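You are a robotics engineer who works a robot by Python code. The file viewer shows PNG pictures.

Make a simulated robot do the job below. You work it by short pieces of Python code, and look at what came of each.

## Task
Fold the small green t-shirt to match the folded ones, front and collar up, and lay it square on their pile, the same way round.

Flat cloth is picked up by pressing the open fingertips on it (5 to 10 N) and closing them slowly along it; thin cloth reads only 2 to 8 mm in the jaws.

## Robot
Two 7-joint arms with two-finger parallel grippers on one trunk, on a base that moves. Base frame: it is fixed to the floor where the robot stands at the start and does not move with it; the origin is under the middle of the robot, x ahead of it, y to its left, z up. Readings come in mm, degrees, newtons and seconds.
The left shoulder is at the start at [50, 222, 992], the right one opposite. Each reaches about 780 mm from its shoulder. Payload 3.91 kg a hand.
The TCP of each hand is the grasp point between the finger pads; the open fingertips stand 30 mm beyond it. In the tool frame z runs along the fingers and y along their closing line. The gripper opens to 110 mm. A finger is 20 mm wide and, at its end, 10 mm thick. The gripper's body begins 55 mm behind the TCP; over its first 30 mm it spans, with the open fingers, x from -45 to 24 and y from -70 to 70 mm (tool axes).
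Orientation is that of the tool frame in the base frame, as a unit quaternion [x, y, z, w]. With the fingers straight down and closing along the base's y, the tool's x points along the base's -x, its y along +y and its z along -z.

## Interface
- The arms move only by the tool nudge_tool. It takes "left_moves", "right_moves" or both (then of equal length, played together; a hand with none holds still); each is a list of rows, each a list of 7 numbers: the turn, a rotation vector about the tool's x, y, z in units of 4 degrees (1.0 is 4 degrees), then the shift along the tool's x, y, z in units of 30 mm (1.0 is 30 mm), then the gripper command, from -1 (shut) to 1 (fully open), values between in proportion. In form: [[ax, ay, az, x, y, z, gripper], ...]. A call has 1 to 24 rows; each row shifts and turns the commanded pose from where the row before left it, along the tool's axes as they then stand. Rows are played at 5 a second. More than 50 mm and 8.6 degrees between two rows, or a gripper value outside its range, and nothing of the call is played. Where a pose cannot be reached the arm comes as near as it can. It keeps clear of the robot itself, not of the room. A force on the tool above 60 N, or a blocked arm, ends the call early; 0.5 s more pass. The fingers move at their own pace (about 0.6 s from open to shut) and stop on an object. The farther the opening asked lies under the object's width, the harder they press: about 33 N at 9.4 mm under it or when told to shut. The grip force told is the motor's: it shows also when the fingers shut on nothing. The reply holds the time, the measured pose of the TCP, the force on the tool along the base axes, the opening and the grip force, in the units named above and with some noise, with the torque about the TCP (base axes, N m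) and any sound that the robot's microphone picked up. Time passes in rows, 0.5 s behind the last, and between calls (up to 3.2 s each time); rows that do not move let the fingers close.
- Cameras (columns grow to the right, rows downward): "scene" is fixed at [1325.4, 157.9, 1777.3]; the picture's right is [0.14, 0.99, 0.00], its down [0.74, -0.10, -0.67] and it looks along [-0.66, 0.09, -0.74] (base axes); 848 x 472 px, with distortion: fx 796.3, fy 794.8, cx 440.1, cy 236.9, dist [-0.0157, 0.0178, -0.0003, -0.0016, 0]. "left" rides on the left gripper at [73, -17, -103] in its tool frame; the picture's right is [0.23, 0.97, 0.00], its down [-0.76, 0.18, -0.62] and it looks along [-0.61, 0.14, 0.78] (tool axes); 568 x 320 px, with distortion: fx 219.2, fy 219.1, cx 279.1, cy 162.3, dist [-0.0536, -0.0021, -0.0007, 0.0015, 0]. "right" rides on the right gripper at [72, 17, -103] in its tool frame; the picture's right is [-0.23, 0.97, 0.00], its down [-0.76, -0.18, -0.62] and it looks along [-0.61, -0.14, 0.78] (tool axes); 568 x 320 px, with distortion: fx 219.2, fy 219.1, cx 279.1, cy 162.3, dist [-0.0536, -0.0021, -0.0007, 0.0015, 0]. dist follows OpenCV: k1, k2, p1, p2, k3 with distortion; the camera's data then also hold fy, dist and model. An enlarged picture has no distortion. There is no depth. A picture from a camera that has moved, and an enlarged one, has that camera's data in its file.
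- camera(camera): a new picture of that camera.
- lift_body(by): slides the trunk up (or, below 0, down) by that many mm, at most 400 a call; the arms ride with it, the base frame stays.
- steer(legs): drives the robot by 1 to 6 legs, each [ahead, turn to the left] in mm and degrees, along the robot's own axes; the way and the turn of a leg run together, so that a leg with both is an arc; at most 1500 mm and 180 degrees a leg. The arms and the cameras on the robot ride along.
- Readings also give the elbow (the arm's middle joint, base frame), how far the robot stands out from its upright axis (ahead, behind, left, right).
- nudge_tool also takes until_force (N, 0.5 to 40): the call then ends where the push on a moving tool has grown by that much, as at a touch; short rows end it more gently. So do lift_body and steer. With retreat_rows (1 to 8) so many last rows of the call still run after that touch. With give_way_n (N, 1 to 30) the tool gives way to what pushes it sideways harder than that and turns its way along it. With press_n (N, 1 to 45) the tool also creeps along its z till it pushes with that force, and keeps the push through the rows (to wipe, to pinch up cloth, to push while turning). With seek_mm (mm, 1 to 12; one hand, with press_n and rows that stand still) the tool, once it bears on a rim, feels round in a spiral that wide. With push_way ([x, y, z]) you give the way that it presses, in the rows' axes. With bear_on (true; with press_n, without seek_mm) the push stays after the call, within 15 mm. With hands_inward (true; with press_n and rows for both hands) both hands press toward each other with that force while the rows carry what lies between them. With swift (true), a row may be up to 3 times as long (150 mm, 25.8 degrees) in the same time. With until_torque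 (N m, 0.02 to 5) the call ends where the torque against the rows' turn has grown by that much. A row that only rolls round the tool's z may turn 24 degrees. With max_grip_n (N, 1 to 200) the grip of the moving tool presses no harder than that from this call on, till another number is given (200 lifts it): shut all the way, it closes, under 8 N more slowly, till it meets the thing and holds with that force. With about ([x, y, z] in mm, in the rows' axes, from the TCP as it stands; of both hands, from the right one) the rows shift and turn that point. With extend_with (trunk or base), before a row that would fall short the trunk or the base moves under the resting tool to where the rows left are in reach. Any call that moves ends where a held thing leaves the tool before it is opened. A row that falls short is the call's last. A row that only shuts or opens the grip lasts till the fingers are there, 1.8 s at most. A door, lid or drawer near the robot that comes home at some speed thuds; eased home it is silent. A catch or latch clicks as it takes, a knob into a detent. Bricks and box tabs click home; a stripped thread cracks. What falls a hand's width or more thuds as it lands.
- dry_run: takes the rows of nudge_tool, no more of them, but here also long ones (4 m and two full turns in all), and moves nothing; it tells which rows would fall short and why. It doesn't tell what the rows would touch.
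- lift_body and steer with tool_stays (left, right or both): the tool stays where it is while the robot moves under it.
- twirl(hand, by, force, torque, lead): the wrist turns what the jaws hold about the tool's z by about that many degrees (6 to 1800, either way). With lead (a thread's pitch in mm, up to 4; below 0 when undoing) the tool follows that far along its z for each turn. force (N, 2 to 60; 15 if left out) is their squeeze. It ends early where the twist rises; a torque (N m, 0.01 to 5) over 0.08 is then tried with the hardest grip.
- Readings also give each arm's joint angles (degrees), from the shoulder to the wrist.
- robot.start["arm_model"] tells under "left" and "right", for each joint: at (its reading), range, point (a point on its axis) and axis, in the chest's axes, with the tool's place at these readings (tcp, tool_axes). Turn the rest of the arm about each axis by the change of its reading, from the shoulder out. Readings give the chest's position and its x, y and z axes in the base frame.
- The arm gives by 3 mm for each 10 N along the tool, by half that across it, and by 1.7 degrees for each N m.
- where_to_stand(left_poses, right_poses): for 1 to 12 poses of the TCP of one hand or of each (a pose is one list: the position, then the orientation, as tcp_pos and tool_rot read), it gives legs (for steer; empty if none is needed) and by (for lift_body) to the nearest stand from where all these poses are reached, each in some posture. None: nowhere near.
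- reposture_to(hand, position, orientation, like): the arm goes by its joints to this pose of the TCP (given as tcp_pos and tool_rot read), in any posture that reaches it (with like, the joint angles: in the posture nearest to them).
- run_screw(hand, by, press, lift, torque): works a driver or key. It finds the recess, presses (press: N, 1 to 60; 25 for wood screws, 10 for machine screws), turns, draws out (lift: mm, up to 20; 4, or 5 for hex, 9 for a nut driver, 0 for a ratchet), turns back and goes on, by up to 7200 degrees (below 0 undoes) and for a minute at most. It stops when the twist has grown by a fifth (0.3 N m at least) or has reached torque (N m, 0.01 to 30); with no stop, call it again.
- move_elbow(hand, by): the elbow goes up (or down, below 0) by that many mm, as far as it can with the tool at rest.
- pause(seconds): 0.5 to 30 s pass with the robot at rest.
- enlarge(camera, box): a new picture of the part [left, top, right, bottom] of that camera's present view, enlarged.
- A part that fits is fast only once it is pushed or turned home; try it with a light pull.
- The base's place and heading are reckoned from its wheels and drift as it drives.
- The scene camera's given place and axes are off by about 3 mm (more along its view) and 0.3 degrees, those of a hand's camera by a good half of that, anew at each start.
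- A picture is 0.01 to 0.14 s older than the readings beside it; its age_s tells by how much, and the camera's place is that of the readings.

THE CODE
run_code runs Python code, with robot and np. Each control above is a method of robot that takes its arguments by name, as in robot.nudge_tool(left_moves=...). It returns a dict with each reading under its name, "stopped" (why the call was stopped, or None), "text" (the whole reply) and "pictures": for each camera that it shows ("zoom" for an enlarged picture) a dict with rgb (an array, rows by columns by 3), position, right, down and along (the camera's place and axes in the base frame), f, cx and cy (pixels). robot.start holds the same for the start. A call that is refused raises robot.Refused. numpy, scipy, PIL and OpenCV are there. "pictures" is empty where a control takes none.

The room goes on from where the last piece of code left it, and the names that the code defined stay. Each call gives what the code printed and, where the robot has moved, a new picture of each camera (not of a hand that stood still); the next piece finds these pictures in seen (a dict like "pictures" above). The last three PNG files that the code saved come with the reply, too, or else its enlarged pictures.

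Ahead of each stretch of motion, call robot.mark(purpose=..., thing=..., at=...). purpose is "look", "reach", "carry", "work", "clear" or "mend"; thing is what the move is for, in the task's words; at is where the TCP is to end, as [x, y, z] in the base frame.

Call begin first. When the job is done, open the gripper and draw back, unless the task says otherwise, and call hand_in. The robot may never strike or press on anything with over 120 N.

Request:
begin()

```text
The code runs in /workdir/runs/start0.
time: 0.0
left_tcp_pos: [277.6, 341.4, 1001.5]
left_tool_rot: [-0.001, 1.0, -0.001, 0.001]
left_wrist_force: [0.0, 0.0, 0.0]
left_torque: [0.0, 0.0, 0.0]
left_gripper_width: 110.0
left_gripper_force: 0.1
left_joint angles: [13.8, 115.8, 15.3, 120.6, 127.5, -100.3, 34.6]
left_elbow: [37.0, 488.0, 1127.0]
right_tcp_pos: [277.4, 34.2, 1066.6]
right_tool_rot: [0.0, 1.0, 0.0, 0.0]
right_wrist_force: [0.0, 0.0, 0.0]
right_torque: [0.0, 0.0, 0.0]
right_gripper_width: 110.0
right_gripper_force: 0.1
right_joint angles: [134.7, 9.0, -84.8, 92.8, 135.2, -98.0, 89.4]
right_elbow: [260.0, -249.0, 1202.0]
trunk travel left (down, up): [-234.0, 248.0]
robot x, y, heading: [0.0, -0.9, 0.2]
stands out: [330.0, 290.0, 560.0, 300.0]
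chest position: [-0.0, -0.0, 992.4]
chest axes: [[1.0, 0.0, 0.0], [0.0, 1.0, 0.0], [0.0, 0.0, 1.0]]
at 0 s; pictures: scene, right, left
```

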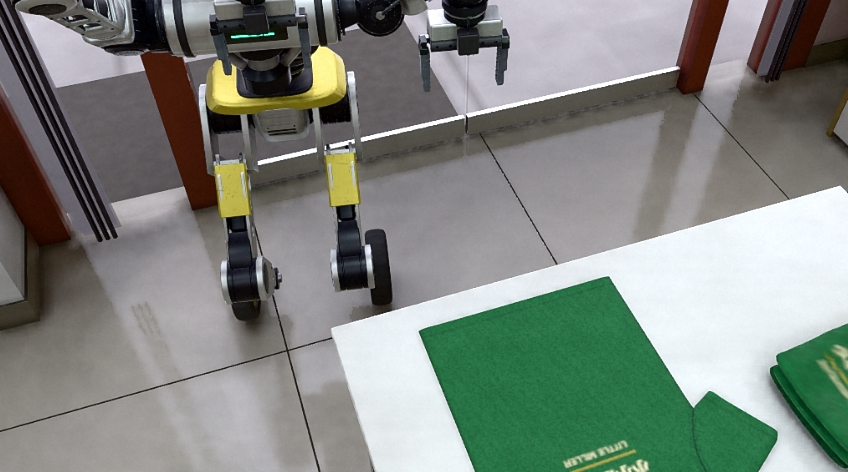

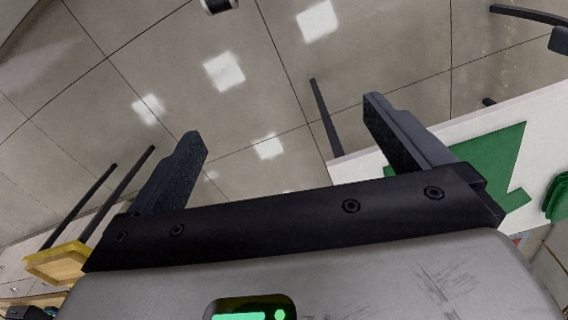

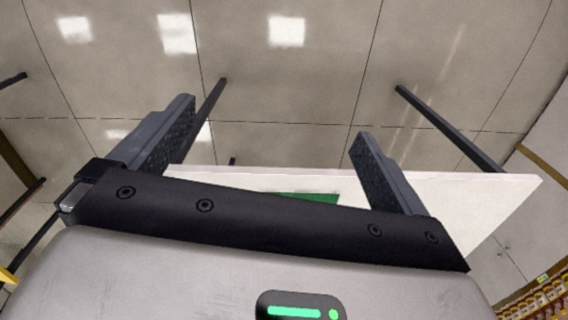

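```python
import json
s=robot.start
for k,v in s.items():
    if k=='pictures':
        for c,p in v.items():
            print(c,{kk:(vv if kk!='rgb' else vv.shape) for kk,vv in p.items()})
    elif k!='text': print(k,v)
from PIL import Image
r=robot.enlarge(camera='scene',box=[324,180,848,472])
print(r['text'])
z=r['pictures']['zoom']; print({kk:(vv if kk!='rgb' else vv.shape) for kk,vv in z.items()})
```

```text
stopped None
time 0.0
left_tcp_pos [277.6, 341.4, 1001.5]
left_tool_rot [-0.001, 1.0, -0.001, 0.001]
left_wrist_force [0.0, 0.0, 0.0]
left_torque [0.0, 0.0, 0.0]
left_gripper_width 110.0
left_gripper_force 0.1
left_joint angles [13.8, 115.8, 15.3, 120.6, 127.5, -100.3, 34.6]
left_elbow [37.0, 488.0, 1127.0]
right_tcp_pos [277.4, 34.2, 1066.6]
right_tool_rot [0.0, 1.0, 0.0, 0.0]
right_wrist_force [0.0, 0.0, 0.0]
right_torque [0.0, 0.0, 0.0]
right_gripper_width 110.0
right_gripper_force 0.1
right_joint angles [134.7, 9.0, -84.8, 92.8, 135.2, -98.0, 89.4]
right_elbow [260.0, -249.0, 1202.0]
trunk travel left (down, up) [-234.0, 248.0]
robot x, y, heading [0.0, -0.9, 0.2]
stands out [330.0, 290.0, 560.0, 300.0]
chest position [-0.0, -0.0, 992.4]
chest axes [[1.0, 0.0, 0.0], [0.0, 1.0, 0.0], [0.0, 0.0, 1.0]]
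scene {'position': array([1325.4,  157.9, 1777.3]), 'right': array([0.1386, 0.9903, 0.    ]), 'down': array([ 0.7352, -0.1029, -0.67  ]), 'along': array([-0.6636,  0.0929, -0.7423]), 'f': 796.3, 'cx': 440.1, 'cy': 236.9, 'fy': 794.8, 'dist': array([-0.0157,  0.0178, -0.0003, -0.0016,  0.    ]), 'model': 'radial', 'age_s': 0.074, 'rgb': (472, 848, 3)}
right {'position': array([ 204.7,   51.1, 1169.3]), 'right': array([ 2.286e-01,  9.735e-01, -1.000e-04]), 'down': array([ 0.7615, -0.1788,  0.623 ]), 'along': array([ 0.6066, -0.1424, -0.7822]), 'f': 219.2, 'cx': 279.1, 'cy': 162.3, 'fy': 219.1, 'dist': array([-0.0536, -0.0021, -0.0007,  0.0015,  0.    ]), 'model': 'radial', 'age_s': 0.05, 'rgb': (320, 568, 3)}
left {'position': array([ 204.7,  324.9, 1105. ]), 'right': array([-0.2286,  0.9736, -0.0026]), 'down': array([0.76  , 0.1801, 0.6244]), 'along': array([ 0.6084,  0.1408, -0.781 ]), 'f': 219.2, 'cx': 279.1, 'cy': 162.3, 'fy': 219.1, 'dist': array([-0.0536, -0.0021, -0.0007,  0.0015,  0.    ]), 'model': 'radial', 'age_s': 0.039, 'rgb': (320, 568, 3)}
arm_model {'left': {'at': [13.8, 115.81, 15.29, 120.62, 127.49, -100.3, 34.65], 'range': [[-66.0, 170.0], [-23.0, 147.0], [-147.0, 147.0], [2.0, 144.0], [-164.0, 164.0], [-115.0, 115.0], [-172.0, 172.0]], 'point': [[50.0, 157.8, 0.0], [50.0, 222.2, 0.0], [40.7, 302.6, 37.7], [36.7, 487.9, 135.0], [118.6, 450.8, 163.7], [277.2, 341.7, 199.1], [277.3, 341.6, 144.1]], 'axis': [[0.0, -1.0, 0.0], [0.9711, 0.0, 0.2385], [0.1038, -0.9003, -0.4228], [0.4632, 0.4199, -0.7804], [-0.8103, 0.5574, -0.181], [-0.5668, -0.8239, 0.0002], [-0.0017, 0.0014, 1.0]], 'slides': [False, False, False, False, False, False, False], 'tcp': [277.6, 341.4, 9.1], 'tool_axes': [[-1.0, -0.0021, -0.0017], [-0.0021, 1.0, -0.0014], [0.0017, -0.0014, -1.0]]},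 'right': {'at': [134.66, 8.97, -84.79, 92.83, 135.18, -97.96, 89.36], 'range': [[-66.0, 170.0], [-23.0, 147.0], [-147.0, 147.0], [2.0, 144.0], [-164.0, 164.0], [-115.0, 115.0], [-172.0, 172.0]], 'point': [[50.0, -157.8, 0.0], [50.0, -222.2, 0.0], [112.7, -236.2, 62.0], [260.0, -249.0, 210.1], [275.2, -159.9, 237.0], [277.5, 34.1, 264.2], [277.5, 34.1, 209.2]], 'axis': [[0.0, -1.0, 0.0], [0.703, 0.0, -0.7112], [0.7025, -0.1559, 0.6944], [-0.7101, -0.0897, 0.6983], [0.0119, 0.9902, 0.1392], [0.9999, -0.0119, -0.0005], [-0.0004, 0.0007, -1.0]], 'slides': [False, False, False, False, False, False, False], 'tcp': [277.4, 34.2, 74.2], 'tool_axes': [[-1.0, 0.0007, 0.0004], [0.0007, 1.0, 0.0007], [-0.0004, 0.0007, -1.0]]}}
1.61 times; it has an f, cx and cy of its own
{'position': array([1325.4,  157.9, 1777.3]), 'right': array([0.1386, 0.9903, 0.    ]), 'down': array([ 0.7352, -0.1029, -0.67  ]), 'along': array([-0.6636,  0.0929, -0.7423]), 'f': 1282.4, 'cx': 186.8, 'cy': 93.0, 'age_s': 0.074, 'rgb': (475, 848, 3)}
at 0 s; pictures: 002_zoom.png
```

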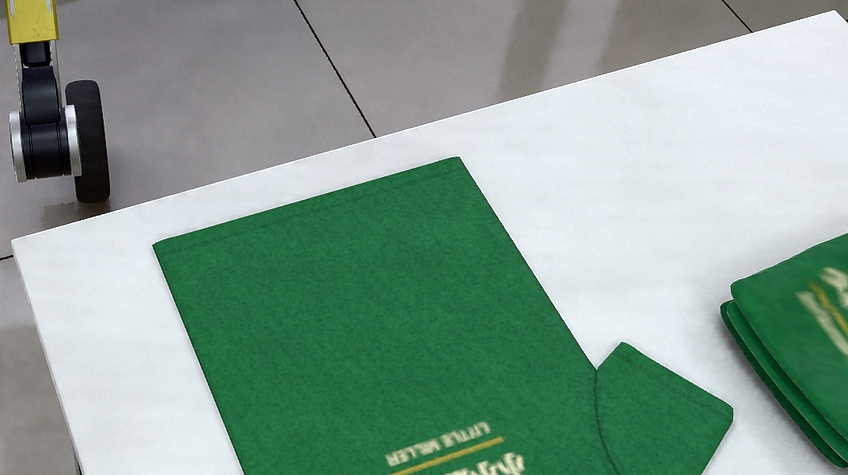

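```python
r1=robot.enlarge(camera='right',box=[320,60,568,260])
r2=robot.enlarge(camera='left',box=[130,120,568,280])
r3=robot.enlarge(camera='scene',box=[700,280,848,472])
```

```text
at 0 s; pictures: 003_zoom.png, 004_zoom.png, 005_zoom.png
```

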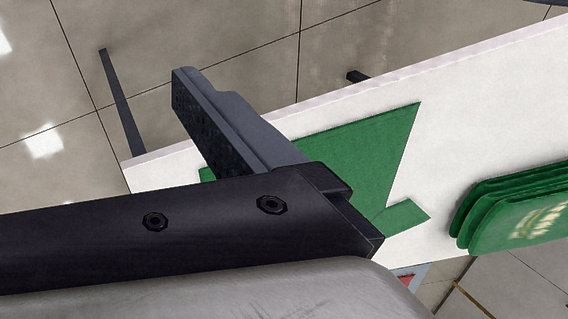

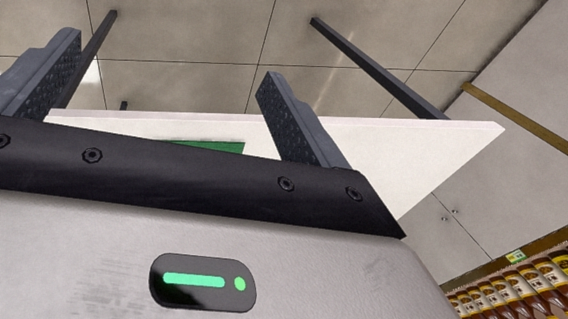

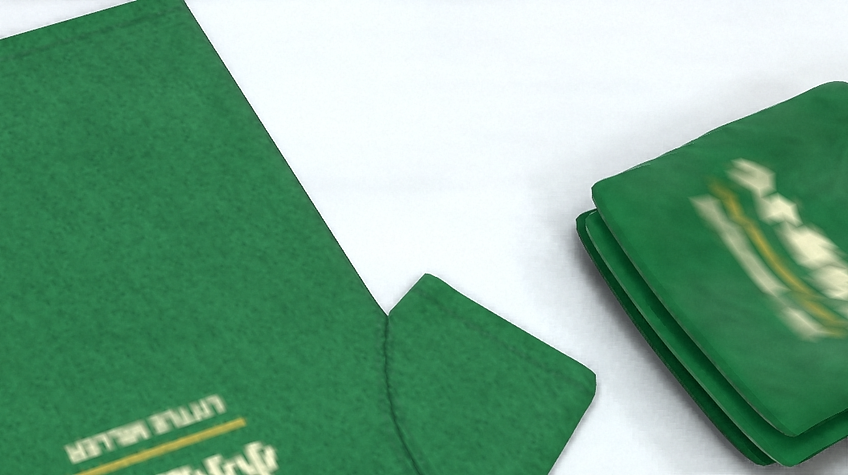

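```python
import cv2
from scipy.spatial.transform import Rotation as Rot
from PIL import Image, ImageDraw
np.set_printoptions(precision=1,suppress=True,linewidth=150)
def KD(p):
    K=np.array([[p['f'],0,p['cx']],[0,p.get('fy',p['f']),p['cy']],[0,0,1.]])
    D=np.array(p['dist'],float) if 'dist' in p and p['dist'] is not None else np.zeros(5)
    return K,D
def Rc(p):
    R=np.array([p['right'],p['down'],p['along']],float).T
    u,s_,vt=np.linalg.svd(R); return u@vt
def ray(p,uv):
    K,D=KD(p)
    x=cv2.undistortPointsIter(np.array(uv,float).reshape(-1,1,2),K,D,None,None,(3,50,1e-9)).reshape(-1,2)
    d=np.c_[x,np.ones(len(x))]@Rc(p).T
    d/=np.linalg.norm(d,axis=1)[:,None]
    return d
def onz(p,uv,z):
    d=ray(p,uv); o=np.array(p['position'],float)
    t=(z-o[2])/d[:,2]
    r=o+d*t[:,None]
    return r[0] if np.array(uv).ndim==1 else r
def proj(p,P):
    K,D=KD(p)
    P=np.array(P,float).reshape(-1,3)
    X=(P-np.array(p['position']))@Rc(p)
    x=X[:,0]/X[:,2]; y=X[:,1]/X[:,2]
    r2=x*x+y*y
    k1,k2,p1,p2,k3=D
    f=1+k1*r2+k2*r2**2+k3*r2**3
    xd=x*f+2*p1*x*y+p2*(r2+2*x*x); yd=y*f+p1*(r2+2*y*y)+2*p2*x*y
    uv=np.c_[K[0,0]*xd+K[0,2],K[1,1]*yd+K[1,2]]
    uv[(X[:,2]<=0)|(r2>4.5)]=-1e4
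    return uv
def tri(obs):
    A=np.zeros((3,3)); b=np.zeros(3); L=[]
    for p,uv in obs:
        d=ray(p,uv)[0]; o=np.array(p['position'],float)
        M=np.eye(3)-np.outer(d,d); A+=M; b+=M@o; L.append((M,o))
    X=np.linalg.solve(A,b)
    return X,[round(float(np.linalg.norm(M@(X-o))),1) for M,o in L]
def ortho(p,z,xr,yr,res=1.0,grid=50):
    # top view: rows = x decreasing downward (far at top), cols = y decreasing to right
    xs=np.arange(xr[1],xr[0],-res); ys=np.arange(yr[1],yr[0],-res)
    X,Y=np.meshgrid(xs,ys,indexing='ij')
    uv=proj(p,np.c_[X.ravel(),Y.ravel(),np.full(X.size,z)]).astype(np.float32)
    im=cv2.remap(np.ascontiguousarray(p['rgb']),uv[:,0].reshape(X.shape),uv[:,1].reshape(X.shape),cv2.INTER_CUBIC)
    if grid:
        im=im.copy(); ov=im.copy()
        for x in range(int(np.ceil(xr[0]/grid)*grid),int(xr[1])+1,grid):
            r=int(round((xr[1]-x)/res)); cv2.line(ov,(0,r),(im.shape[1],r),(255,0,0),1); cv2.putText(im,str(x),(2,r-2),0,0.35,(0,0,255),1);cv2.putText(ov,str(x),(2,r-2),0,0.35,(0,0,255),1)
        for y in range(int(np.ceil(yr[0]/grid)*grid),int(yr[1])+1,grid):
            c=int(round((yr[1]-y)/res)); cv2.line(ov,(c,0),(c,im.shape[0]),(255,0,0),1); cv2.putText(im,str(y),(c+2,10),0,0.35,(0,0,255),1);cv2.putText(ov,str(y),(c+2,10),0,0.35,(0,0,255),1)
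        im=cv2.addWeighted(im,0.7,ov,0.3,0)
    return im
def save(im,name): Image.fromarray(im).save(name)
P0=robot.start['pictures']
S0,R0,L0=P0['scene'],P0['right'],P0['left']
zr=r1['pictures']['zoom']; zl=r2['pictures']['zoom']
print(tri([(S0,(331.5,328.5)),(zr,(121,163)),(zl,(47,112))]))
print(tri([(S0,(841,186)),(zl,(503,125))]))
print(tri([(S0,(609,277)),(zr,(421,101)),(zl,(245,142))]))
print(tri([(S0,(419,331)),(zr,(198,169))]))
print(tri([(S0,(710,391)),(zr,(409,198))]))
print(tri([(S0,(777,433)),(zr,(431,217))]))
```

```text
(array([574.7, 105.8, 726.3]), [21.0, 17.1, 35.5])
(array([ 383. , 1041. ,  743.5]), [4.3, 4.3])
(array([538. , 549.7, 753.2]), [1.5, 1.1, 2.3])
(array([602.1, 224.7, 752.3]), [1.2, 1.2])
(array([772.5, 635.9, 756.1]), [1.6, 1.6])
(array([849.5, 708.5, 754.4]), [0.4, 0.4])
at 0 s; pictures: none, as the robot has not moved
```

```python
save(ortho(S0,752,(330,1000),(50,1150),1.0),'o1.png')
save(ortho(R0,752,(330,1300),(50,1300),1.3),'o2.png')
for uv in [(331.5,328.5),(841,186),(419,331),(609,277),(694,408),(710,391),(777,433),(373,470),(472,470)]:
    print(uv,onz(S0,uv,752))
```

```text
(331.5, 328.5) [577.6  90.3 752. ]
(841, 186) [ 386.1 1038.7  752. ]
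(419, 331) [601.5 225.9 752. ]
(609, 277) [536.9 551.7 752. ]
(694, 408) [793.2 606.  752. ]
(710, 391) [769.3 639.4 752. ]
(777, 433) [848.6 709.3 752. ]
(373, 470) [823.9 135.3 752. ]
(472, 470) [842.8 269.8 752. ]
at 0 s; pictures: o1.png, o2.png
```

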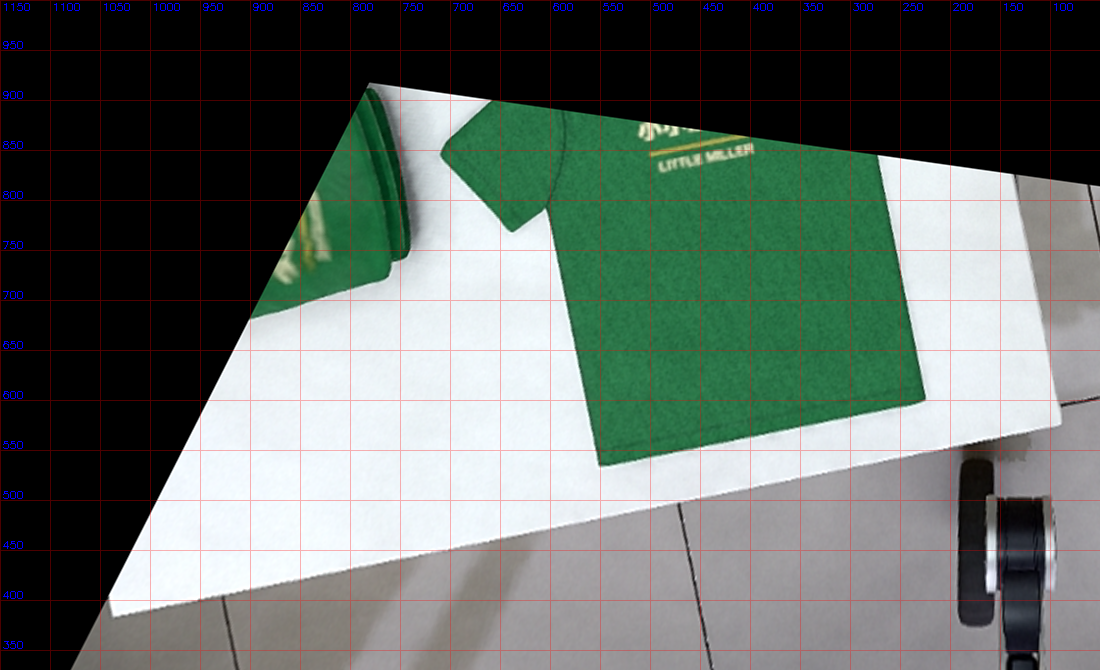

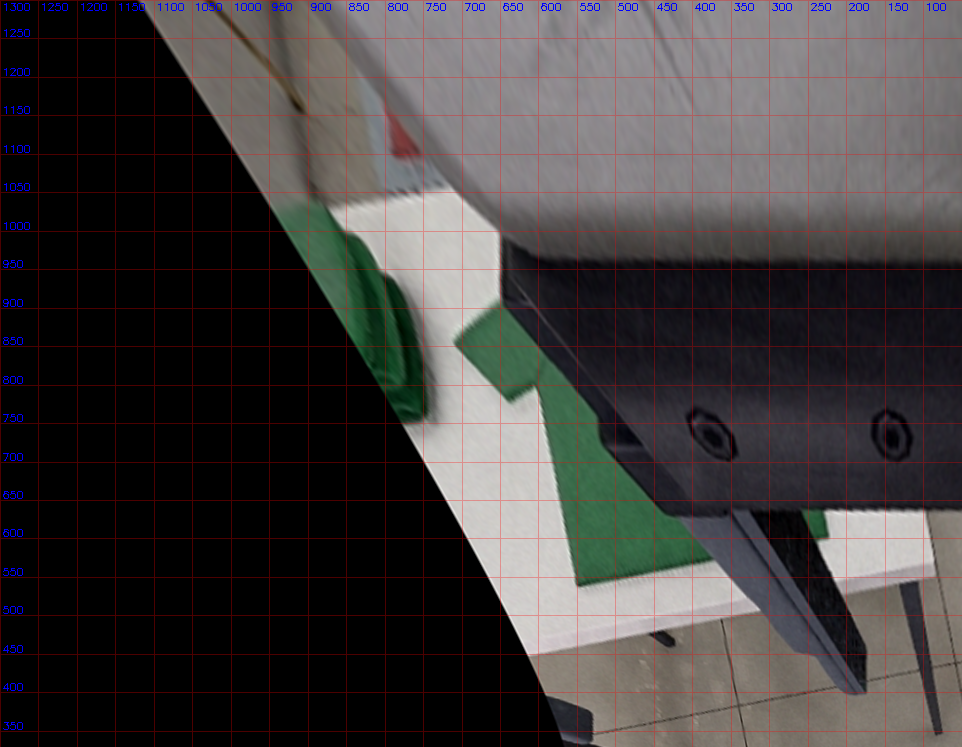

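```python
a=robot.enlarge(camera='scene',box=[100,0,520,330])
b=robot.enlarge(camera='scene',box=[170,0,400,150])
print(onz(S0,(382,303),0),onz(S0,(246,320),0))
print([m for m in dir(robot) if not m.startswith('_')])
```

```text
[-38.7 184.8   0. ] [ -31.9 -190.5    0. ]
['Refused', 'start']
at 0 s; pictures: 006_zoom.png, 007_zoom.png
```

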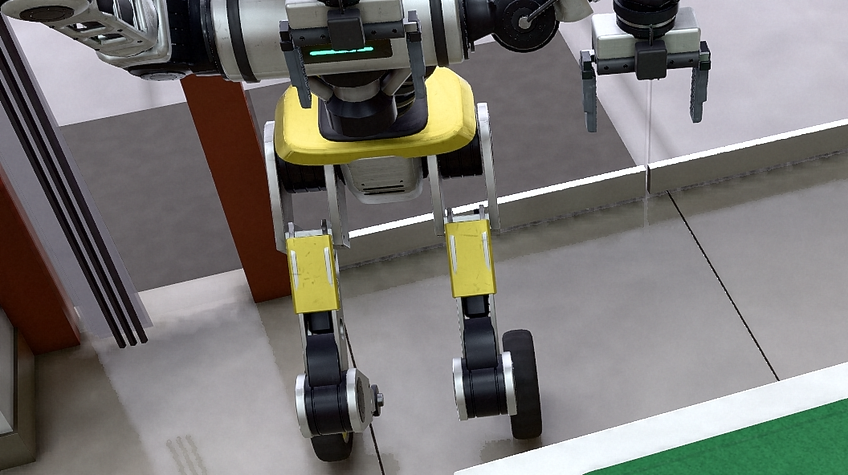

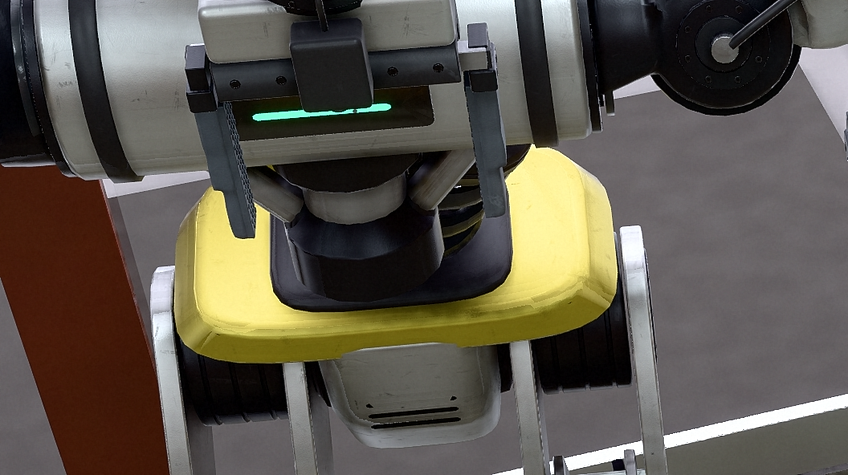

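```python
zb=b['pictures']['zoom']; za=a['pictures']['zoom']
def ony(p,uv,y):
    d=ray(p,uv)[0]; o=np.array(p['position']); return o+d*(y-o[1])/d[1]
def onx(p,uv,x):
    d=ray(p,uv)[0]; o=np.array(p['position']); return o+d*(x-o[0])/d[0]
for nm,uv in [('yellow front low',(405,344)),('yellow front top',(400,325)),('black plate front',(395,305)),('battery bottom',(425,443)),('slots',(414,403)),('light',(322,111)),('waist',(365,298))]:
    print(nm,ony(zb,uv,0),[onx(zb,uv,x)[1:] for x in (50,100,150)])
for uv in [(176,270),(617,250),(205,355),(590,325)]:
    print(uv,[onx(zb,uv,x) for x in (0,50,100,150)])
AM=robot.start['arm_model']
def fk(side,q,full=False):
    m=AM[side]; R=np.eye(3); t=np.zeros(3); pts=[]; axs=[]
    for i in range(7):
        p=np.array(m['point'][i]); a=np.array(m['axis'][i]); a=a/np.linalg.norm(a)
        pts.append(R@p+t); axs.append(R@a)
        Ri=cv2.Rodrigues(a*np.radians(q[i]-m['at'][i]))[0]
        t=R@(p-Ri@p)+t; R=R@Ri
    tcp=R@np.array(m['tcp'])+t; T=R@np.array(m['tool_axes']).T
    return (tcp,T,np.array(pts),np.array(axs)) if full else (tcp,T)
for sd in ('left','right'):
    print(fk(sd,[0,0,0,0,0,0,0],True))
```

```text
yellow front low [-83.3   0.  674.9] [array([ 14.9, 779.3]), array([ 20.5, 818.4]), array([ 26.2, 857.5])]
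yellow front top [-75.1   0.  697.9] [array([ 14.1, 794.3]), array([ 19.7, 832.9]), array([ 25.4, 871.4])]
black plate front [-68.2   0.  720.3] [array([ 13.4, 809.9]), array([ 19.1, 847.8]), array([ 24.7, 885.8])]
battery bottom [-90.8   0.  578.6] [array([ 15.7, 697.7]), array([ 21.3, 740. ]), array([ 26.8, 782.4])]
slots [-69.9   0.  633.4] [array([ 13.6, 731.6]), array([ 19.2, 772.6]), array([ 24.9, 813.6])]
light [102.1   0.  984.9] [array([ -6.7, 951.1]), array([ -0.3, 983.5]), array([   6.2, 1015.9])]
waist [ 79.7   0.  839.5] [array([ -3.8, 817.1]), array([  2.6, 854.8]), array([  8.9, 892.4])]
(176, 270) [array([   0. , -121.4,  813.2]), array([  50. , -110.9,  849.5]), array([ 100. , -100.4,  885.9]), array([150. , -89.8, 922.3])]
(617, 250) [array([  0. , 152.3, 800.2]), array([ 50. , 152.5, 837. ]), array([100. , 152.7, 873.9]), array([150. , 153. , 910.8])]
(205, 355) [array([   0. , -117.6,  745.3]), array([  50. , -107.2,  784.2]), array([100. , -96.8, 823.2]), array([150. , -86.4, 862.1])]
(590, 325) [array([  0. , 129.6, 742.5]), array([ 50. , 130.7, 781.5]), array([100. , 131.8, 820.6]), array([150. , 132.8, 859.6])]
(array([  50.1,  222.1, -775.6]), array([[-1.,  0.,  0.],
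       [ 0.,  1., -0.],
       [-0., -0., -1.]]), array([[  50. ,  157.8,    0. ],
       [  50. ,  222.2,    0. ],
       [  50. ,  222.2,  -89.3],
       [  70. ,  222.1, -297.7],
       [  50. ,  222.2, -389.9],
       [  50. ,  222.1, -585.6],
       [  50. ,  222.1, -640.6]]), array([[ 0., -1.,  0.],
       [ 1.,  0., -0.],
       [-0.,  0.,  1.],
       [ 0., -1.,  0.],
       [-0.,  0.,  1.],
       [ 0., -1.,  0.],
       [-0.,  0.,  1.]]))
(array([  49.9, -222.2, -775.7]), array([[-1.,  0.,  0.],
       [ 0.,  1.,  0.],
       [-0.,  0., -1.]]), array([[  50. , -157.8,    0. ],
       [  50. , -222.2,    0. ],
       [  50. , -222.3,  -89.3],
       [  70.1, -222.2, -297.6],
       [  50. , -222.2, -389.7],
       [  50. , -222.2, -585.7],
       [  49.9, -222.2, -640.7]]), array([[ 0., -1.,  0.],
       [-1.,  0., -0.],
       [ 0.,  0., -1.],
       [-0., -1., -0.],
       [ 0.,  0., -1.],
       [-0., -1., -0.],
       [ 0.,  0., -1.]]))
at 0 s; pictures: none, as the robot has not moved
```

```python
TH=np.radians(11.4); TO=np.array([577.6,90.3,0.])
def Rz(d): return Rot.from_euler('z',d,degrees=True).as_matrix()
def Rx(d): return Rot.from_euler('x',d,degrees=True).as_matrix()
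def Ry(d): return Rot.from_euler('y',d,degrees=True).as_matrix()
RT=Rz(11.4)
def t2b(p): return TO+RT@np.array(p,float)
def b2t(p): return (np.array(p,float)-TO)@RT
DOWN=np.diag([-1.,1,-1])
def ori(yaw,pitch=0,roll=0):
    # yaw about vertical; pitch>0: fingers point toward the tool's -x side (forward); roll>0: fingers point to the +y side
    return Rz(yaw)@Ry(-pitch)@Rx(roll)@DOWN
def tip2tcp(tip,R): return np.array(tip,float)-30*R[:,2]
state=dict(robot.start)
def cur(side,st=None):
    st=st or state
    return np.array(st[side+'_tcp_pos'],float),Rot.from_quat(st[side+'_tool_rot']).as_matrix()
def rows_of(p0,R0,poses,grips):
    rows=[]; p,R=p0,R0
    for (p1,R1),g in zip(poses,grips):
        rv=np.degrees(Rot.from_matrix(R.T@R1).as_rotvec())/4
        sh=R.T@(p1-p)/30
        rows.append([float(x) for x in (*rv,*sh,g)]); p,R=p1,R1
    return rows
def tab2rob(stand,tip,R,dz=0):
    u0,v0,ph=stand; Q=Rz(-ph)
    return Q@(tip2tcp(tip,R)-np.array([u0,v0,dz])),Q@R
def dry_stand(stand,seqL,seqR,dz=0):
    PL=[tab2rob(stand,t,R,dz) for t,R in seqL]; PR=[tab2rob(stand,t,R,dz) for t,R in seqR]
    r=robot.dry_run(left_moves=rows_of(*cur('left'),PL,[0]*len(PL)),right_moves=rows_of(*cur('right'),PR,[0]*len(PR)))
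    return r
def op1_seq(vc=380,u1=170,pl=15,pr=0,tilt=30):
    L=[((465,389,850),ori(0,pl)),((465,389,752),ori(0,pl)),((465,389,850),ori(0,pl))]
    Rr=[((70,389,850),ori(0,pr)),((70,389,752),ori(0,pr)),((70,389,850),ori(0,pr))]
    def pair(c,yaw,z,p1,p2,roll=0):
        d=Rz(yaw)@np.array([197.5,0,0]); c=np.array([c[0],c[1],z])
        L.append((c+d,ori(yaw,p1,roll))); Rr.append((c-d,ori(yaw,p2,roll)))
    pair((260,389),20,1000,pl,pr); pair((220,385),55,1120,10,0); pair((u1-20,vc),90,1130,0,0)
    pair((u1+190,vc),90,945,0,0); pair((u1+130,vc),90,885,0,0,-10); pair((u1,vc),90,775,0,0,-tilt)
    return L,Rr
for stand in [(-170,330,0),(-170,420,-15),(-170,500,-35)]:
    r=dry_stand(stand,*op1_seq())
    print(stand,r['text'],'\n')
print(r.keys())
```

```text
(-170, 330, 0) left hand would fall short: row 1, 2, 3, 4, 5, 6, 9 (row 1: joint 1, 2 at its end (1 is at the shoulder); short by 152.0 mm and 4.0 degrees; the last pose is in reach with the trunk moved by 100.0 mm; with extend_with the robot looks for a place from which the rows are in reach)
right hand would fall short: row 9 (row 9: joint 4 at its end (1 is at the shoulder); short by 24.0 mm and 3.0 degrees; the last pose is in reach with the trunk moved by 100.0 mm; with extend_with the robot looks for a place from which the rows are in reach) 

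(-170, 420, -15) left hand would fall short: row 1, 2, 3, 4, 5, 6, 9 (row 1: joint 1, 2 at its end (1 is at the shoulder); short by 94.0 mm and 4.0 degrees; the last pose is in reach with the trunk moved by 150.0 mm; with extend_with the robot looks for a place from which the rows are in reach) 

(-170, 500, -35) left hand would fall short: row 2, 9 (row 2: joint 1, 2 at its end (1 is at the shoulder); short by 37.0 mm and 0.0 degrees; the last pose is in reach with the trunk moved by 200.0 mm; with extend_with the robot looks for a place from which the rows are in reach)
right hand would fall short: row 7, 8 (row 7: joint 6 at its end (1 is at the shoulder); short by 133.0 mm and 0.0 degrees; another posture of the arm reaches the last pose; with extend_with the robot looks for a place from which the rows are in reach) 

dict_keys(['stopped', 'text', 'left hand would fall short', 'right hand would fall short', 'pictures'])
at 0 s; pictures: scene
```

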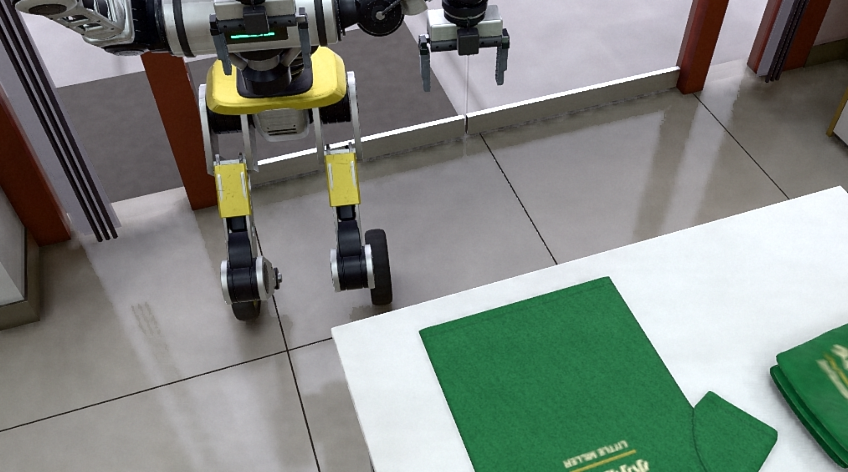

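```python
LIM=np.array(AM['left']['range'])
def rod(a,t):
    K=np.array([[0,-a[2],a[1]],[a[2],0,-a[0]],[-a[1],a[0],0]]); return np.eye(3)+np.sin(t)*K+(1-np.cos(t))*K@K
LU=np.hypot(297.7,20); LF=np.hypot(287.9,20); A0=np.arctan2(20,297.7); B0=np.arctan2(20,287.9)
def ik_all(side,p,R,n=72):
    # p,R in chest frame; returns feasible joint sets over the swivel, with elbow and wrist
    m=np.diag([1.,1,1]) if side=='left' else np.diag([1.,-1,1])
    p=m@p; R=m@R@np.diag([1.,m[1,1],1])
    S=np.array([50,222.2,0]); W=p-190*R[:,2]; d=np.linalg.norm(W-S)
    if d>LU+LF-2: return []
    c=(d*d-LU*LU-LF*LF)/(2*LU*LF); q4=np.arccos(np.clip(c,-1,1))+A0+B0
    ey=np.array([0,-1.,0]); ez=np.array([0,0,1.]); ex=np.array([1.,0,0])
    R4=rod(ey,q4); e0=np.array([20,0,-297.7]); w0=e0+R4@np.array([-20,0,-287.9])
    a=w0/np.linalg.norm(w0); b=(W-S)/d; ax=np.cross(a,b); Rb=rod(ax/np.linalg.norm(ax),np.arccos(np.clip(a@b,-1,1)))
    out=[]
    for psi in np.linspace(0,2*np.pi,n,endpoint=False):
        Rs=rod(b,psi)@Rb   # = Ry(-q1) Rx(q2) Rz(q3)
        q2=np.arcsin(np.clip(-Rs[1,2],-1,1)); q1=-np.arctan2(Rs[0,2],Rs[2,2]); q3=np.arctan2(Rs[1,0],Rs[1,1])
        Rw=(Rs@R4).T@R@DOWN  # = Rz(q5) Ry(-q6) Rz(q7)
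        for sg in (1,-1):
            be=sg*np.arccos(np.clip(Rw[2,2],-1,1)); q5=np.arctan2(sg*Rw[1,2],sg*Rw[0,2]); q7=np.arctan2(sg*Rw[2,1],-sg*Rw[2,0])
            q=np.degrees([q1,q2,q3,q4,q5,-be,q7])
            mg=np.minimum(q-LIM[:,0],LIM[:,1]-q).min()
            if mg>0: out.append((q,m@(S+Rs@e0),m@W,mg))
    return out
# check conventions
for sd in ('left','right'):
    p,R=cur(sd); o=ik_all(sd,p-np.array([0,0,992.4]),R)
    print(sd,len(o)); 
    for q,E,W,mg in o[::4]:
        qq=q.copy()
        print(q,E,fk(sd,qq)[0], np.round(np.degrees(Rot.from_matrix(fk(sd,qq)[1].T@R).magnitude()),1))
```

```text
left 0
right 30
[ 116.     3.6  -63.4   92.8  120.  -113.9  102. ] [ 314.2 -223.   138.6] [277.3  34.3  74.2] 0.0
[ 122.6    6.4  -71.    92.8  125.3 -107.7   97.7] [ 297.6 -236.4  165.8] [277.3  34.3  74.1] 0.0
[ 129.5    8.2  -78.9   92.8  130.9 -101.9   93. ] [ 277.1 -245.3  192.1] [277.3  34.3  74.1] 0.0
[136.6   9.1 -87.   92.8 136.8 -96.6  87.9] [ 253.2 -249.4  216.8] [277.3  34.3  74.1] 0.0
[143.9   8.9 -95.2  92.8 143.2 -91.8  82.2] [ 226.7 -248.8  238.9] [277.3  34.2  74.1] 0.0
[ 151.     7.8 -103.2   92.8  150.   -87.8   76.1] [ 198.4 -243.3  258. ] [277.4  34.2  74.1] 0.0
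[ 157.8    5.7 -111.1   92.8  157.2  -84.5   69.5] [ 169.2 -233.2  273.3] [277.4  34.2  74.1] 0.0
[ 164.3    2.7 -118.6   92.8  -15.2   82.1 -117.5] [ 139.8 -218.7  284.5] [277.4  34.3  74.2] 0.0
at 0 s; pictures: none, as the robot has not moved
```

```python
def Rv(a,t):
    K=np.array([[0,-a[2],a[1]],[a[2],0,-a[0]],[-a[1],a[0],0]]); t=np.asarray(t)[...,None,None]
    return np.eye(3)+np.sin(t)*K+(1-np.cos(t))*(K@K)
wrap=lambda a:(a+180)%360-180
def ik_all(side,p,R,n=90,both=True):
    m=np.diag([1.,1,1]) if side=='left' else np.diag([1.,-1,1])
    p=m@p; R=m@R@m
    S=np.array([50,222.2,0]); W=p-190*R[:,2]; d=np.linalg.norm(W-S)
    if d>LU+LF-2: return np.zeros((0,7)),np.zeros((0,3)),m@W,np.zeros(0)
    c=(d*d-LU*LU-LF*LF)/(2*LU*LF); q4=np.arccos(np.clip(c,-1,1))+A0+B0
    R4=rod(np.array([0,-1.,0]),q4); e0=np.array([20,0,-297.7]); w0=e0+R4@np.array([-20,0,-287.9])
    a=w0/np.linalg.norm(w0); b=(W-S)/d; ax=np.cross(a,b); Rb=rod(ax/np.linalg.norm(ax),np.arccos(np.clip(a@b,-1,1)))
    Rs=Rv(b,np.linspace(0,2*np.pi,n,endpoint=False))@Rb
    q2=np.arcsin(np.clip(-Rs[:,1,2],-1,1)); q1=-np.arctan2(Rs[:,0,2],Rs[:,2,2]); q3=np.arctan2(Rs[:,1,0],Rs[:,1,1])
    Rw=np.transpose(Rs@R4,(0,2,1))@R@DOWN; E=(S+Rs@e0)@m
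    Q=[];EE=[]
    for br in ((0,1) if both else (0,)):
      for sg in (1,-1):
        be=sg*np.arccos(np.clip(Rw[:,2,2],-1,1)); q5=np.arctan2(sg*Rw[:,1,2],sg*Rw[:,0,2]); q7=np.arctan2(sg*Rw[:,2,1],-sg*Rw[:,2,0])
        q=np.degrees(np.c_[q1,q2,q3,np.full(n,q4),q5,-be,q7])
        if br: q[:,0]=wrap(q[:,0]+180); q[:,1]=180-q[:,1]; q[:,2]=wrap(q[:,2]+180)
        Q.append(q);EE.append(E)
    Q=np.vstack(Q);EE=np.vstack(EE); mg=np.minimum(Q-LIM[:,0],LIM[:,1]-Q).min(1); k=mg>0
    return Q[k],EE[k],m@W,mg[k]
def best(side,p,R,both=False,neg=True):
    Q,E,W,mg=ik_all(side,p,R,both=both)
    if neg: k=Q[:,5]<0; Q,E,mg=Q[k],E[k],mg[k]
    if len(Q)==0: return None
    mg2=np.minimum(Q-LIM[:,0],LIM[:,1]-Q); mg2[:,3]+=15
    i=np.argmax(mg2.min(1)); return Q[i],E[i],W,mg[i]
def report(stand,L,Rr,h,verbose=True,both=False):
    ms=[]
    for i,((tl,Rl),(tr,Rr_)) in enumerate(zip(L,Rr)):
        hh=h[i] if np.ndim(h) else h; st=stand[i] if np.ndim(stand)>1 else stand
        bl=best('left',*tab2rob(st,tl,Rl,hh),both=both); br=best('right',*tab2rob(st,tr,Rr_,hh),both=both)
        ms.append((-1 if bl is None else int(bl[3]),-1 if br is None else int(br[3])))
        if verbose: print(i,'L',None if bl is None else (bl[0].round(),bl[1].round(),bl[2].round()),'\n  R',None if br is None else (br[0].round(),br[1].round(),br[2].round()))
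    return ms
for stand in [(-170,330,0),(-170,380,-10),(-170,420,-15),(-170,500,-35)]:
    for h in (1050,1120,1180,1240):
        print(stand,h,report(stand,*op1_seq(vc=max(380,stand[1]-50)),h,False))
```

```text
(-170, 330, 0) 1050 [(28, 24), (27, 24), (28, 24), (30, 25), (15, 16), (7, 13), (27, 28), (32, 36), (-1, -1)]
(-170, 330, 0) 1120 [(28, 24), (22, 25), (28, 24), (34, 18), (22, 24), (14, 21), (31, 33), (30, 38), (4, 6)]
(-170, 330, 0) 1180 [(25, 25), (-1, 27), (25, 25), (38, 15), (24, 17), (18, 24), (36, 37), (31, 41), (13, 15)]
(-170, 330, 0) 1240 [(18, 26), (-1, 27), (18, 26), (39, 15), (28, 11), (15, 17), (39, 39), (35, 44), (24, 26)]
(-170, 380, -10) 1050 [(38, 24), (38, 25), (38, 24), (28, 25), (13, 15), (3, 15), (25, 28), (21, 39), (-1, 3)]
(-170, 380, -10) 1120 [(38, 25), (34, 26), (38, 25), (33, 18), (19, 23), (10, 22), (30, 32), (21, 41), (-1, 10)]
(-170, 380, -10) 1180 [(36, 26), (28, 28), (36, 26), (36, 15), (22, 21), (13, 28), (35, 36), (24, 43), (8, 19)]
(-170, 380, -10) 1240 [(32, 27), (-1, 29), (32, 27), (39, 15), (26, 16), (8, 24), (34, 38), (27, 45), (19, 30)]
(-170, 420, -15) 1050 [(39, 21), (40, 23), (39, 21), (28, 24), (13, 15), (4, 15), (26, 26), (14, 39), (-1, 7)]
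(-170, 420, -15) 1120 [(40, 22), (36, 29), (40, 22), (32, 17), (19, 23), (6, 22), (29, 32), (16, 42), (-1, 14)]
(-170, 420, -15) 1180 [(38, 25), (30, 30), (38, 25), (36, 14), (22, 24), (6, 28), (28, 34), (19, 44), (6, 22)]
(-170, 420, -15) 1240 [(34, 30), (-1, 32), (34, 30), (38, 14), (25, 18), (5, 28), (28, 34), (22, 46), (18, 32)]
(-170, 500, -35) 1050 [(37, 27), (43, 28), (37, 27), (23, 32), (8, 18), (-1, 16), (15, -1), (10, 22), (-1, 24)]
(-170, 500, -35) 1120 [(41, 27), (48, 28), (41, 27), (27, 28), (12, 26), (-1, 24), (17, -1), (9, 23), (-1, 30)]
(-170, 500, -35) 1180 [(44, 28), (53, 29), (44, 28), (31, 25), (16, 33), (-1, 31), (24, -1), (11, 22), (0, 37)]
(-170, 500, -35) 1240 [(48, 28), (40, 29), (48, 28), (35, 25), (19, 35), (-1, 35), (25, -1), (17, 20), (13, 47)]
at 0 s; pictures: none, as the robot has not moved
```

```python
def upd(r,show=True):
    global state
    for k,v in r.items():
        if k not in ('pictures','text'): state[k]=v
    if show:
        print('t',r.get('time'),'stopped',r.get('stopped'),'base',r.get('robot x, y, heading'),'chest',r.get('chest position'))
        for sd in ('left','right'):
            if sd+'_tcp_pos' in r:
                p,R=cur(sd); print(' ',sd,'tipT',b2t(p+30*R[:,2]),'F',r[sd+'_wrist_force'],'w',r[sd+'_gripper_width'],r[sd+'_gripper_force'],'q',np.round(r[sd+'_joint angles']))
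        for k in r:
            if not any(k.startswith(x) for x in ('left_','right_','chest','robot x','time','stopped','text','pictures','stands out','trunk travel')): print('  ',k,r[k])
    return r
for uv in [(250,187),(466,135),(680,88),(210,207),(690,93),(105,240),(50,243)]:
    print(uv,onz(S0,uv,0))
robot.mark(purpose='reach',thing='small green t-shirt',at=[278,341,1170])
r=upd(robot.lift_body(by=170)); print(r['text'])
b2=robot.enlarge(camera='scene',box=[130,0,400,150])
```

```text
(250, 187) [-559.8 -189.8    0. ]
(466, 135) [-714.3  532.4    0. ]
(680, 88) [-864.8 1344.3    0. ]
(210, 207) [-486.9 -311.4    0. ]
(690, 93) [-831.6 1370.2    0. ]
(105, 240) [-389.9 -615.9    0. ]
(50, 243) [-400.2 -777.1    0. ]
t 2.7 stopped None base [0.0, -0.9, 0.2] chest [0.1, 0.0, 1161.4]
  left tipT [-244.5  305.5 1140.6] F [0.7, 0.6, 1.2] w 110.0 0.1 q [  14.  116.   15.  121.  128. -100.   35.]
  right tipT [-305.1    4.1 1205.9] F [1.1, 0.8, -0.8] w 110.0 0.1 q [135.   9. -85.  93. 135. -98.  89.]
time: 2.7
left_tcp_pos: [277.5, 341.5, 1170.6]
left_tool_rot: [-0.001, 1.0, -0.001, 0.001]
left_wrist_force: [0.7, 0.6, 1.2]
left_torque: [-0.01, 0.02, -0.29]
left_gripper_width: 110.0
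left_gripper_force: 0.1
left_joint angles: [13.9, 115.8, 15.2, 120.6, 127.5, -100.3, 34.6]
left_elbow: [37.0, 488.0, 1296.0]
right_tcp_pos: [277.7, 34.0, 1235.9]
right_tool_rot: [0.001, 1.0, 0.001, 0.0]
right_wrist_force: [1.1, 0.8, -0.8]
right_torque: [-0.13, 0.15, -0.05]
right_gripper_width: 110.0
right_gripper_force: 0.1
right_joint angles: [134.7, 9.0, -84.8, 92.8, 135.2, -98.0, 89.3]
right_elbow: [260.0, -249.0, 1372.0]
trunk travel left (down, up): [-404.0, 78.0]
robot x, y, heading: [0.0, -0.9, 0.2]
stands out: [330.0, 290.0, 560.0, 300.0]
chest position: [0.1, 0.0, 1161.4]
chest axes: [[1.0, 0.0, 0.0], [0.0, 1.0, 0.0], [0.0, 0.0, 1.0]]
at 3 s; pictures: scene, right, left, 013_zoom.png
```

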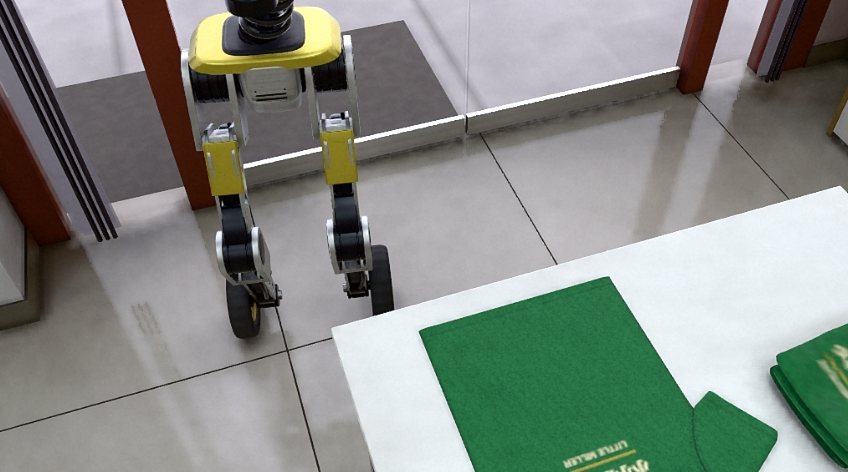

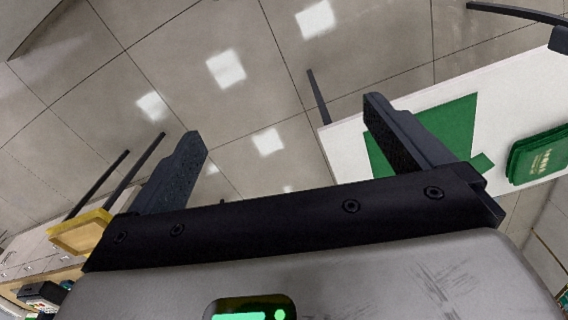

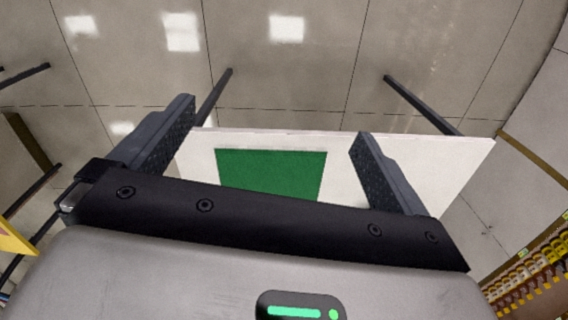

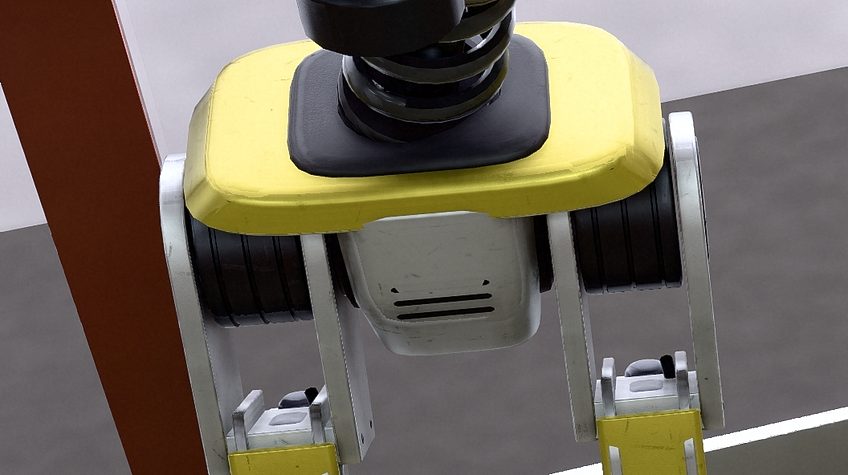

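```python
R1=seen['right']; L1=seen['left']; S1=seen['scene']
e=robot.enlarge(camera='right',box=[470,100,568,200]); zr1=e['pictures']['zoom']
from scipy.optimize import fsolve
def drive(st,legs):
    u,v,ph=st
    for s_,a_ in legs:
        if abs(a_)<1e-6: u+=s_*np.cos(np.radians(ph)); v+=s_*np.sin(np.radians(ph))
        else:
            r_=s_/np.radians(a_); p0,p1=np.radians(ph),np.radians(ph+a_)
            u+=r_*(np.sin(p1)-np.sin(p0)); v+=r_*(np.cos(p0)-np.cos(p1)); ph+=a_
    return np.array([u,v,ph])
def stand_now():
    x,y,h=state['robot x, y, heading']; t=b2t([x,y,0]); return np.array([t[0],t[1],h-11.4])
st0=stand_now(); goal=np.array([-170,350,-5.])
f=lambda z: drive(st0,[[80,z[0]],[z[1],0],[200,z[2]]])-goal
z=fsolve(f,[60,270,-54]); print(st0,z)
def orthoT(p,z,ur,vr,res=1.0,grid=50,off=(0,0,0)):
    us=np.arange(ur[1],ur[0],-res); vs=np.arange(vr[1],vr[0],-res)
    U,V=np.meshgrid(us,vs,indexing='ij')
    P=np.c_[U.ravel(),V.ravel(),np.full(U.size,z)]@RT.T+TO+np.array(off)
    uv=proj(p,P).astype(np.float32)
    im=cv2.remap(np.ascontiguousarray(p['rgb']),uv[:,0].reshape(U.shape),uv[:,1].reshape(U.shape),cv2.INTER_CUBIC)
    if grid:
        ov=im.copy()
        for x in range(int(np.ceil(ur[0]/grid)*grid),int(ur[1])+1,grid):
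            r=int(round((ur[1]-x)/res)); cv2.line(ov,(0,r),(im.shape[1],r),(255,0,0),1)
            for I in (im,ov): cv2.putText(I,str(x),(2,r-2),0,0.38,(0,0,255),1)
        for y in range(int(np.ceil(vr[0]/grid)*grid),int(vr[1])+1,grid):
            c=int(round((vr[1]-y)/res)); cv2.line(ov,(c,0),(c,im.shape[0]),(255,0,0),1)
            for I in (im,ov): cv2.putText(I,str(y),(c+2,10),0,0.38,(0,0,255),1)
        im=cv2.addWeighted(im,0.7,ov,0.3,0)
    return im
# candidate left pose (robot frame) on the way to the far pinch
for p,pt in [((430,170,1150),15),((450,200,1150),20),((480,150,1130),15)]:
    Q,E,W,mg=ik_all('left',np.array(p)-[0,0,1161.4],ori(5,pt),both=False)
    print(p,pt); 
    for q,e_ in zip(Q[::4],E[::4]): print('  ',q,e_)
```

```text
[-584.2   24.8  -11.2] [ 63.9 277.4 -57.7]
(430, 170, 1150) 15
   [  97.    40.6  -64.3  107.8   89.9 -112.6   70.6] [284.9 402.3  37.7]
   [113.6  44.  -85.2 107.8  98.8 -99.5  69.5] [258.2 414.6  93. ]
   [ 131.    42.6 -107.   107.8  107.8  -86.7   66.5] [228.8 409.7 148. ]
   [ 145.8   36.9 -126.2  107.8  117.8  -74.6   61.4] [198.9 388.  198.4]
   [ 156.7   28.  -141.8  107.8  129.8  -63.7   53.6] [170.7 351.2 240.4]
   [ 105.    42.9  -74.4  107.8  -85.6  106.  -109.7] [272.  410.6  65.1]
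   [ 122.5   43.9  -96.2  107.8  -76.8   93.  -111.7] [243.7 414.3 120.8]
   [ 138.9   40.2 -117.   107.8  -67.3   80.6 -115.8] [213.8 400.9 174. ]
   [ 151.8   32.8 -134.4  107.8  -56.5   69.  -122.2] [184.4 371.4 220.7]
(450, 200, 1150) 20
   [  89.6   42.7  -55.5  108.3   80.4 -115.    63.5] [280.  412.    9.6]
   [ 106.2   47.9  -77.1  108.3   89.9 -101.9   64.7] [254.3 430.   64. ]
   [ 125.3   48.1 -101.   108.3   99.   -88.8   63.7] [226.4 430.7 120.2]
   [ 142.3   43.3 -122.9  108.3  108.5  -76.    60.5] [198.3 414.1 173.8]
   [ 154.5   34.8 -140.4  108.3  119.6  -64.    54.8] [172.2 381.5 220.7]
   [  97.4   45.9  -65.8  108.3  -94.7  108.5 -115.6] [267.6 423.1  36.4]
   [ 115.7   48.7  -89.   108.3  -85.6   95.3 -115.6] [240.5 432.5  92.2]
   [ 134.3   46.3 -112.5  108.3  -76.4   82.3 -117.6] [212.2 424.5 147.6]
   [ 149.    39.4 -132.2  108.3  -66.2   69.9 -122. ] [184.9 399.7 198.3]
(480, 150, 1130) 15
   [  90.4   32.4  -61.    97.2   78.9 -113.2   64.2] [310.6 367.1  11.5]
   [ 103.8   36.4  -79.4   97.2   89.7 -101.1   65.4] [293.  383.2  63.7]
   [118.5  36.6 -99.   97.2 100.  -88.9  64.4] [271.8 383.8 117. ]
   [ 132.2   32.9 -117.7   97.2  110.8  -77.2   61.1] [248.7 368.9 167.4]
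   [ 143.2   25.9 -133.9   97.2  123.1  -66.4   55.3] [225.4 339.5 210.9]
   [  90.4   32.4  -61.    97.2 -101.1  113.2 -115.8] [310.6 367.1  11.5]
   [ 103.8   36.4  -79.4   97.2  -90.3  101.1 -114.6] [293.  383.2  63.7]
   [ 118.5   36.6  -99.    97.2  -80.    88.9 -115.6] [271.8 383.8 117. ]
   [ 132.2   32.9 -117.7   97.2  -69.2   77.2 -118.9] [248.7 368.9 167.4]
   [ 143.2   25.9 -133.9   97.2  -56.9   66.4 -124.7] [225.4 339.5 210.9]
at 3 s; pictures: 015_zoom.png
```

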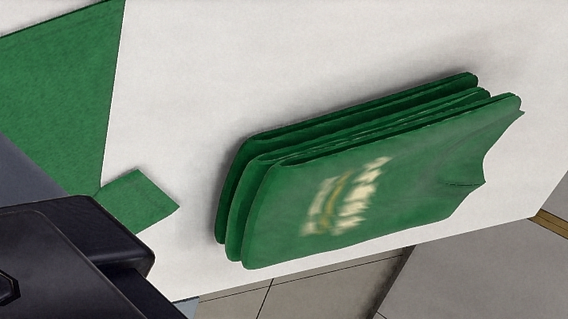

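```python
e=robot.enlarge(camera='scene',box=[748,310,848,472]); zs=e['pictures']['zoom']
e=robot.enlarge(camera='right',box=[500,125,568,190]); zr2=e['pictures']['zoom']
ims=[]
for z_ in (790,805,820):
    ims.append(np.hstack([orthoT(zs,z_,(230,530),(560,900),0.8),orthoT(zr1,z_,(230,530),(560,900),0.8)]))
save(np.vstack(ims),'o1.png'); save(zs['rgb'],'o2.png'); save(zr2['rgb'],'o3.png')
```

```text
at 3 s; pictures: o1.png, o2.png, o3.png
```

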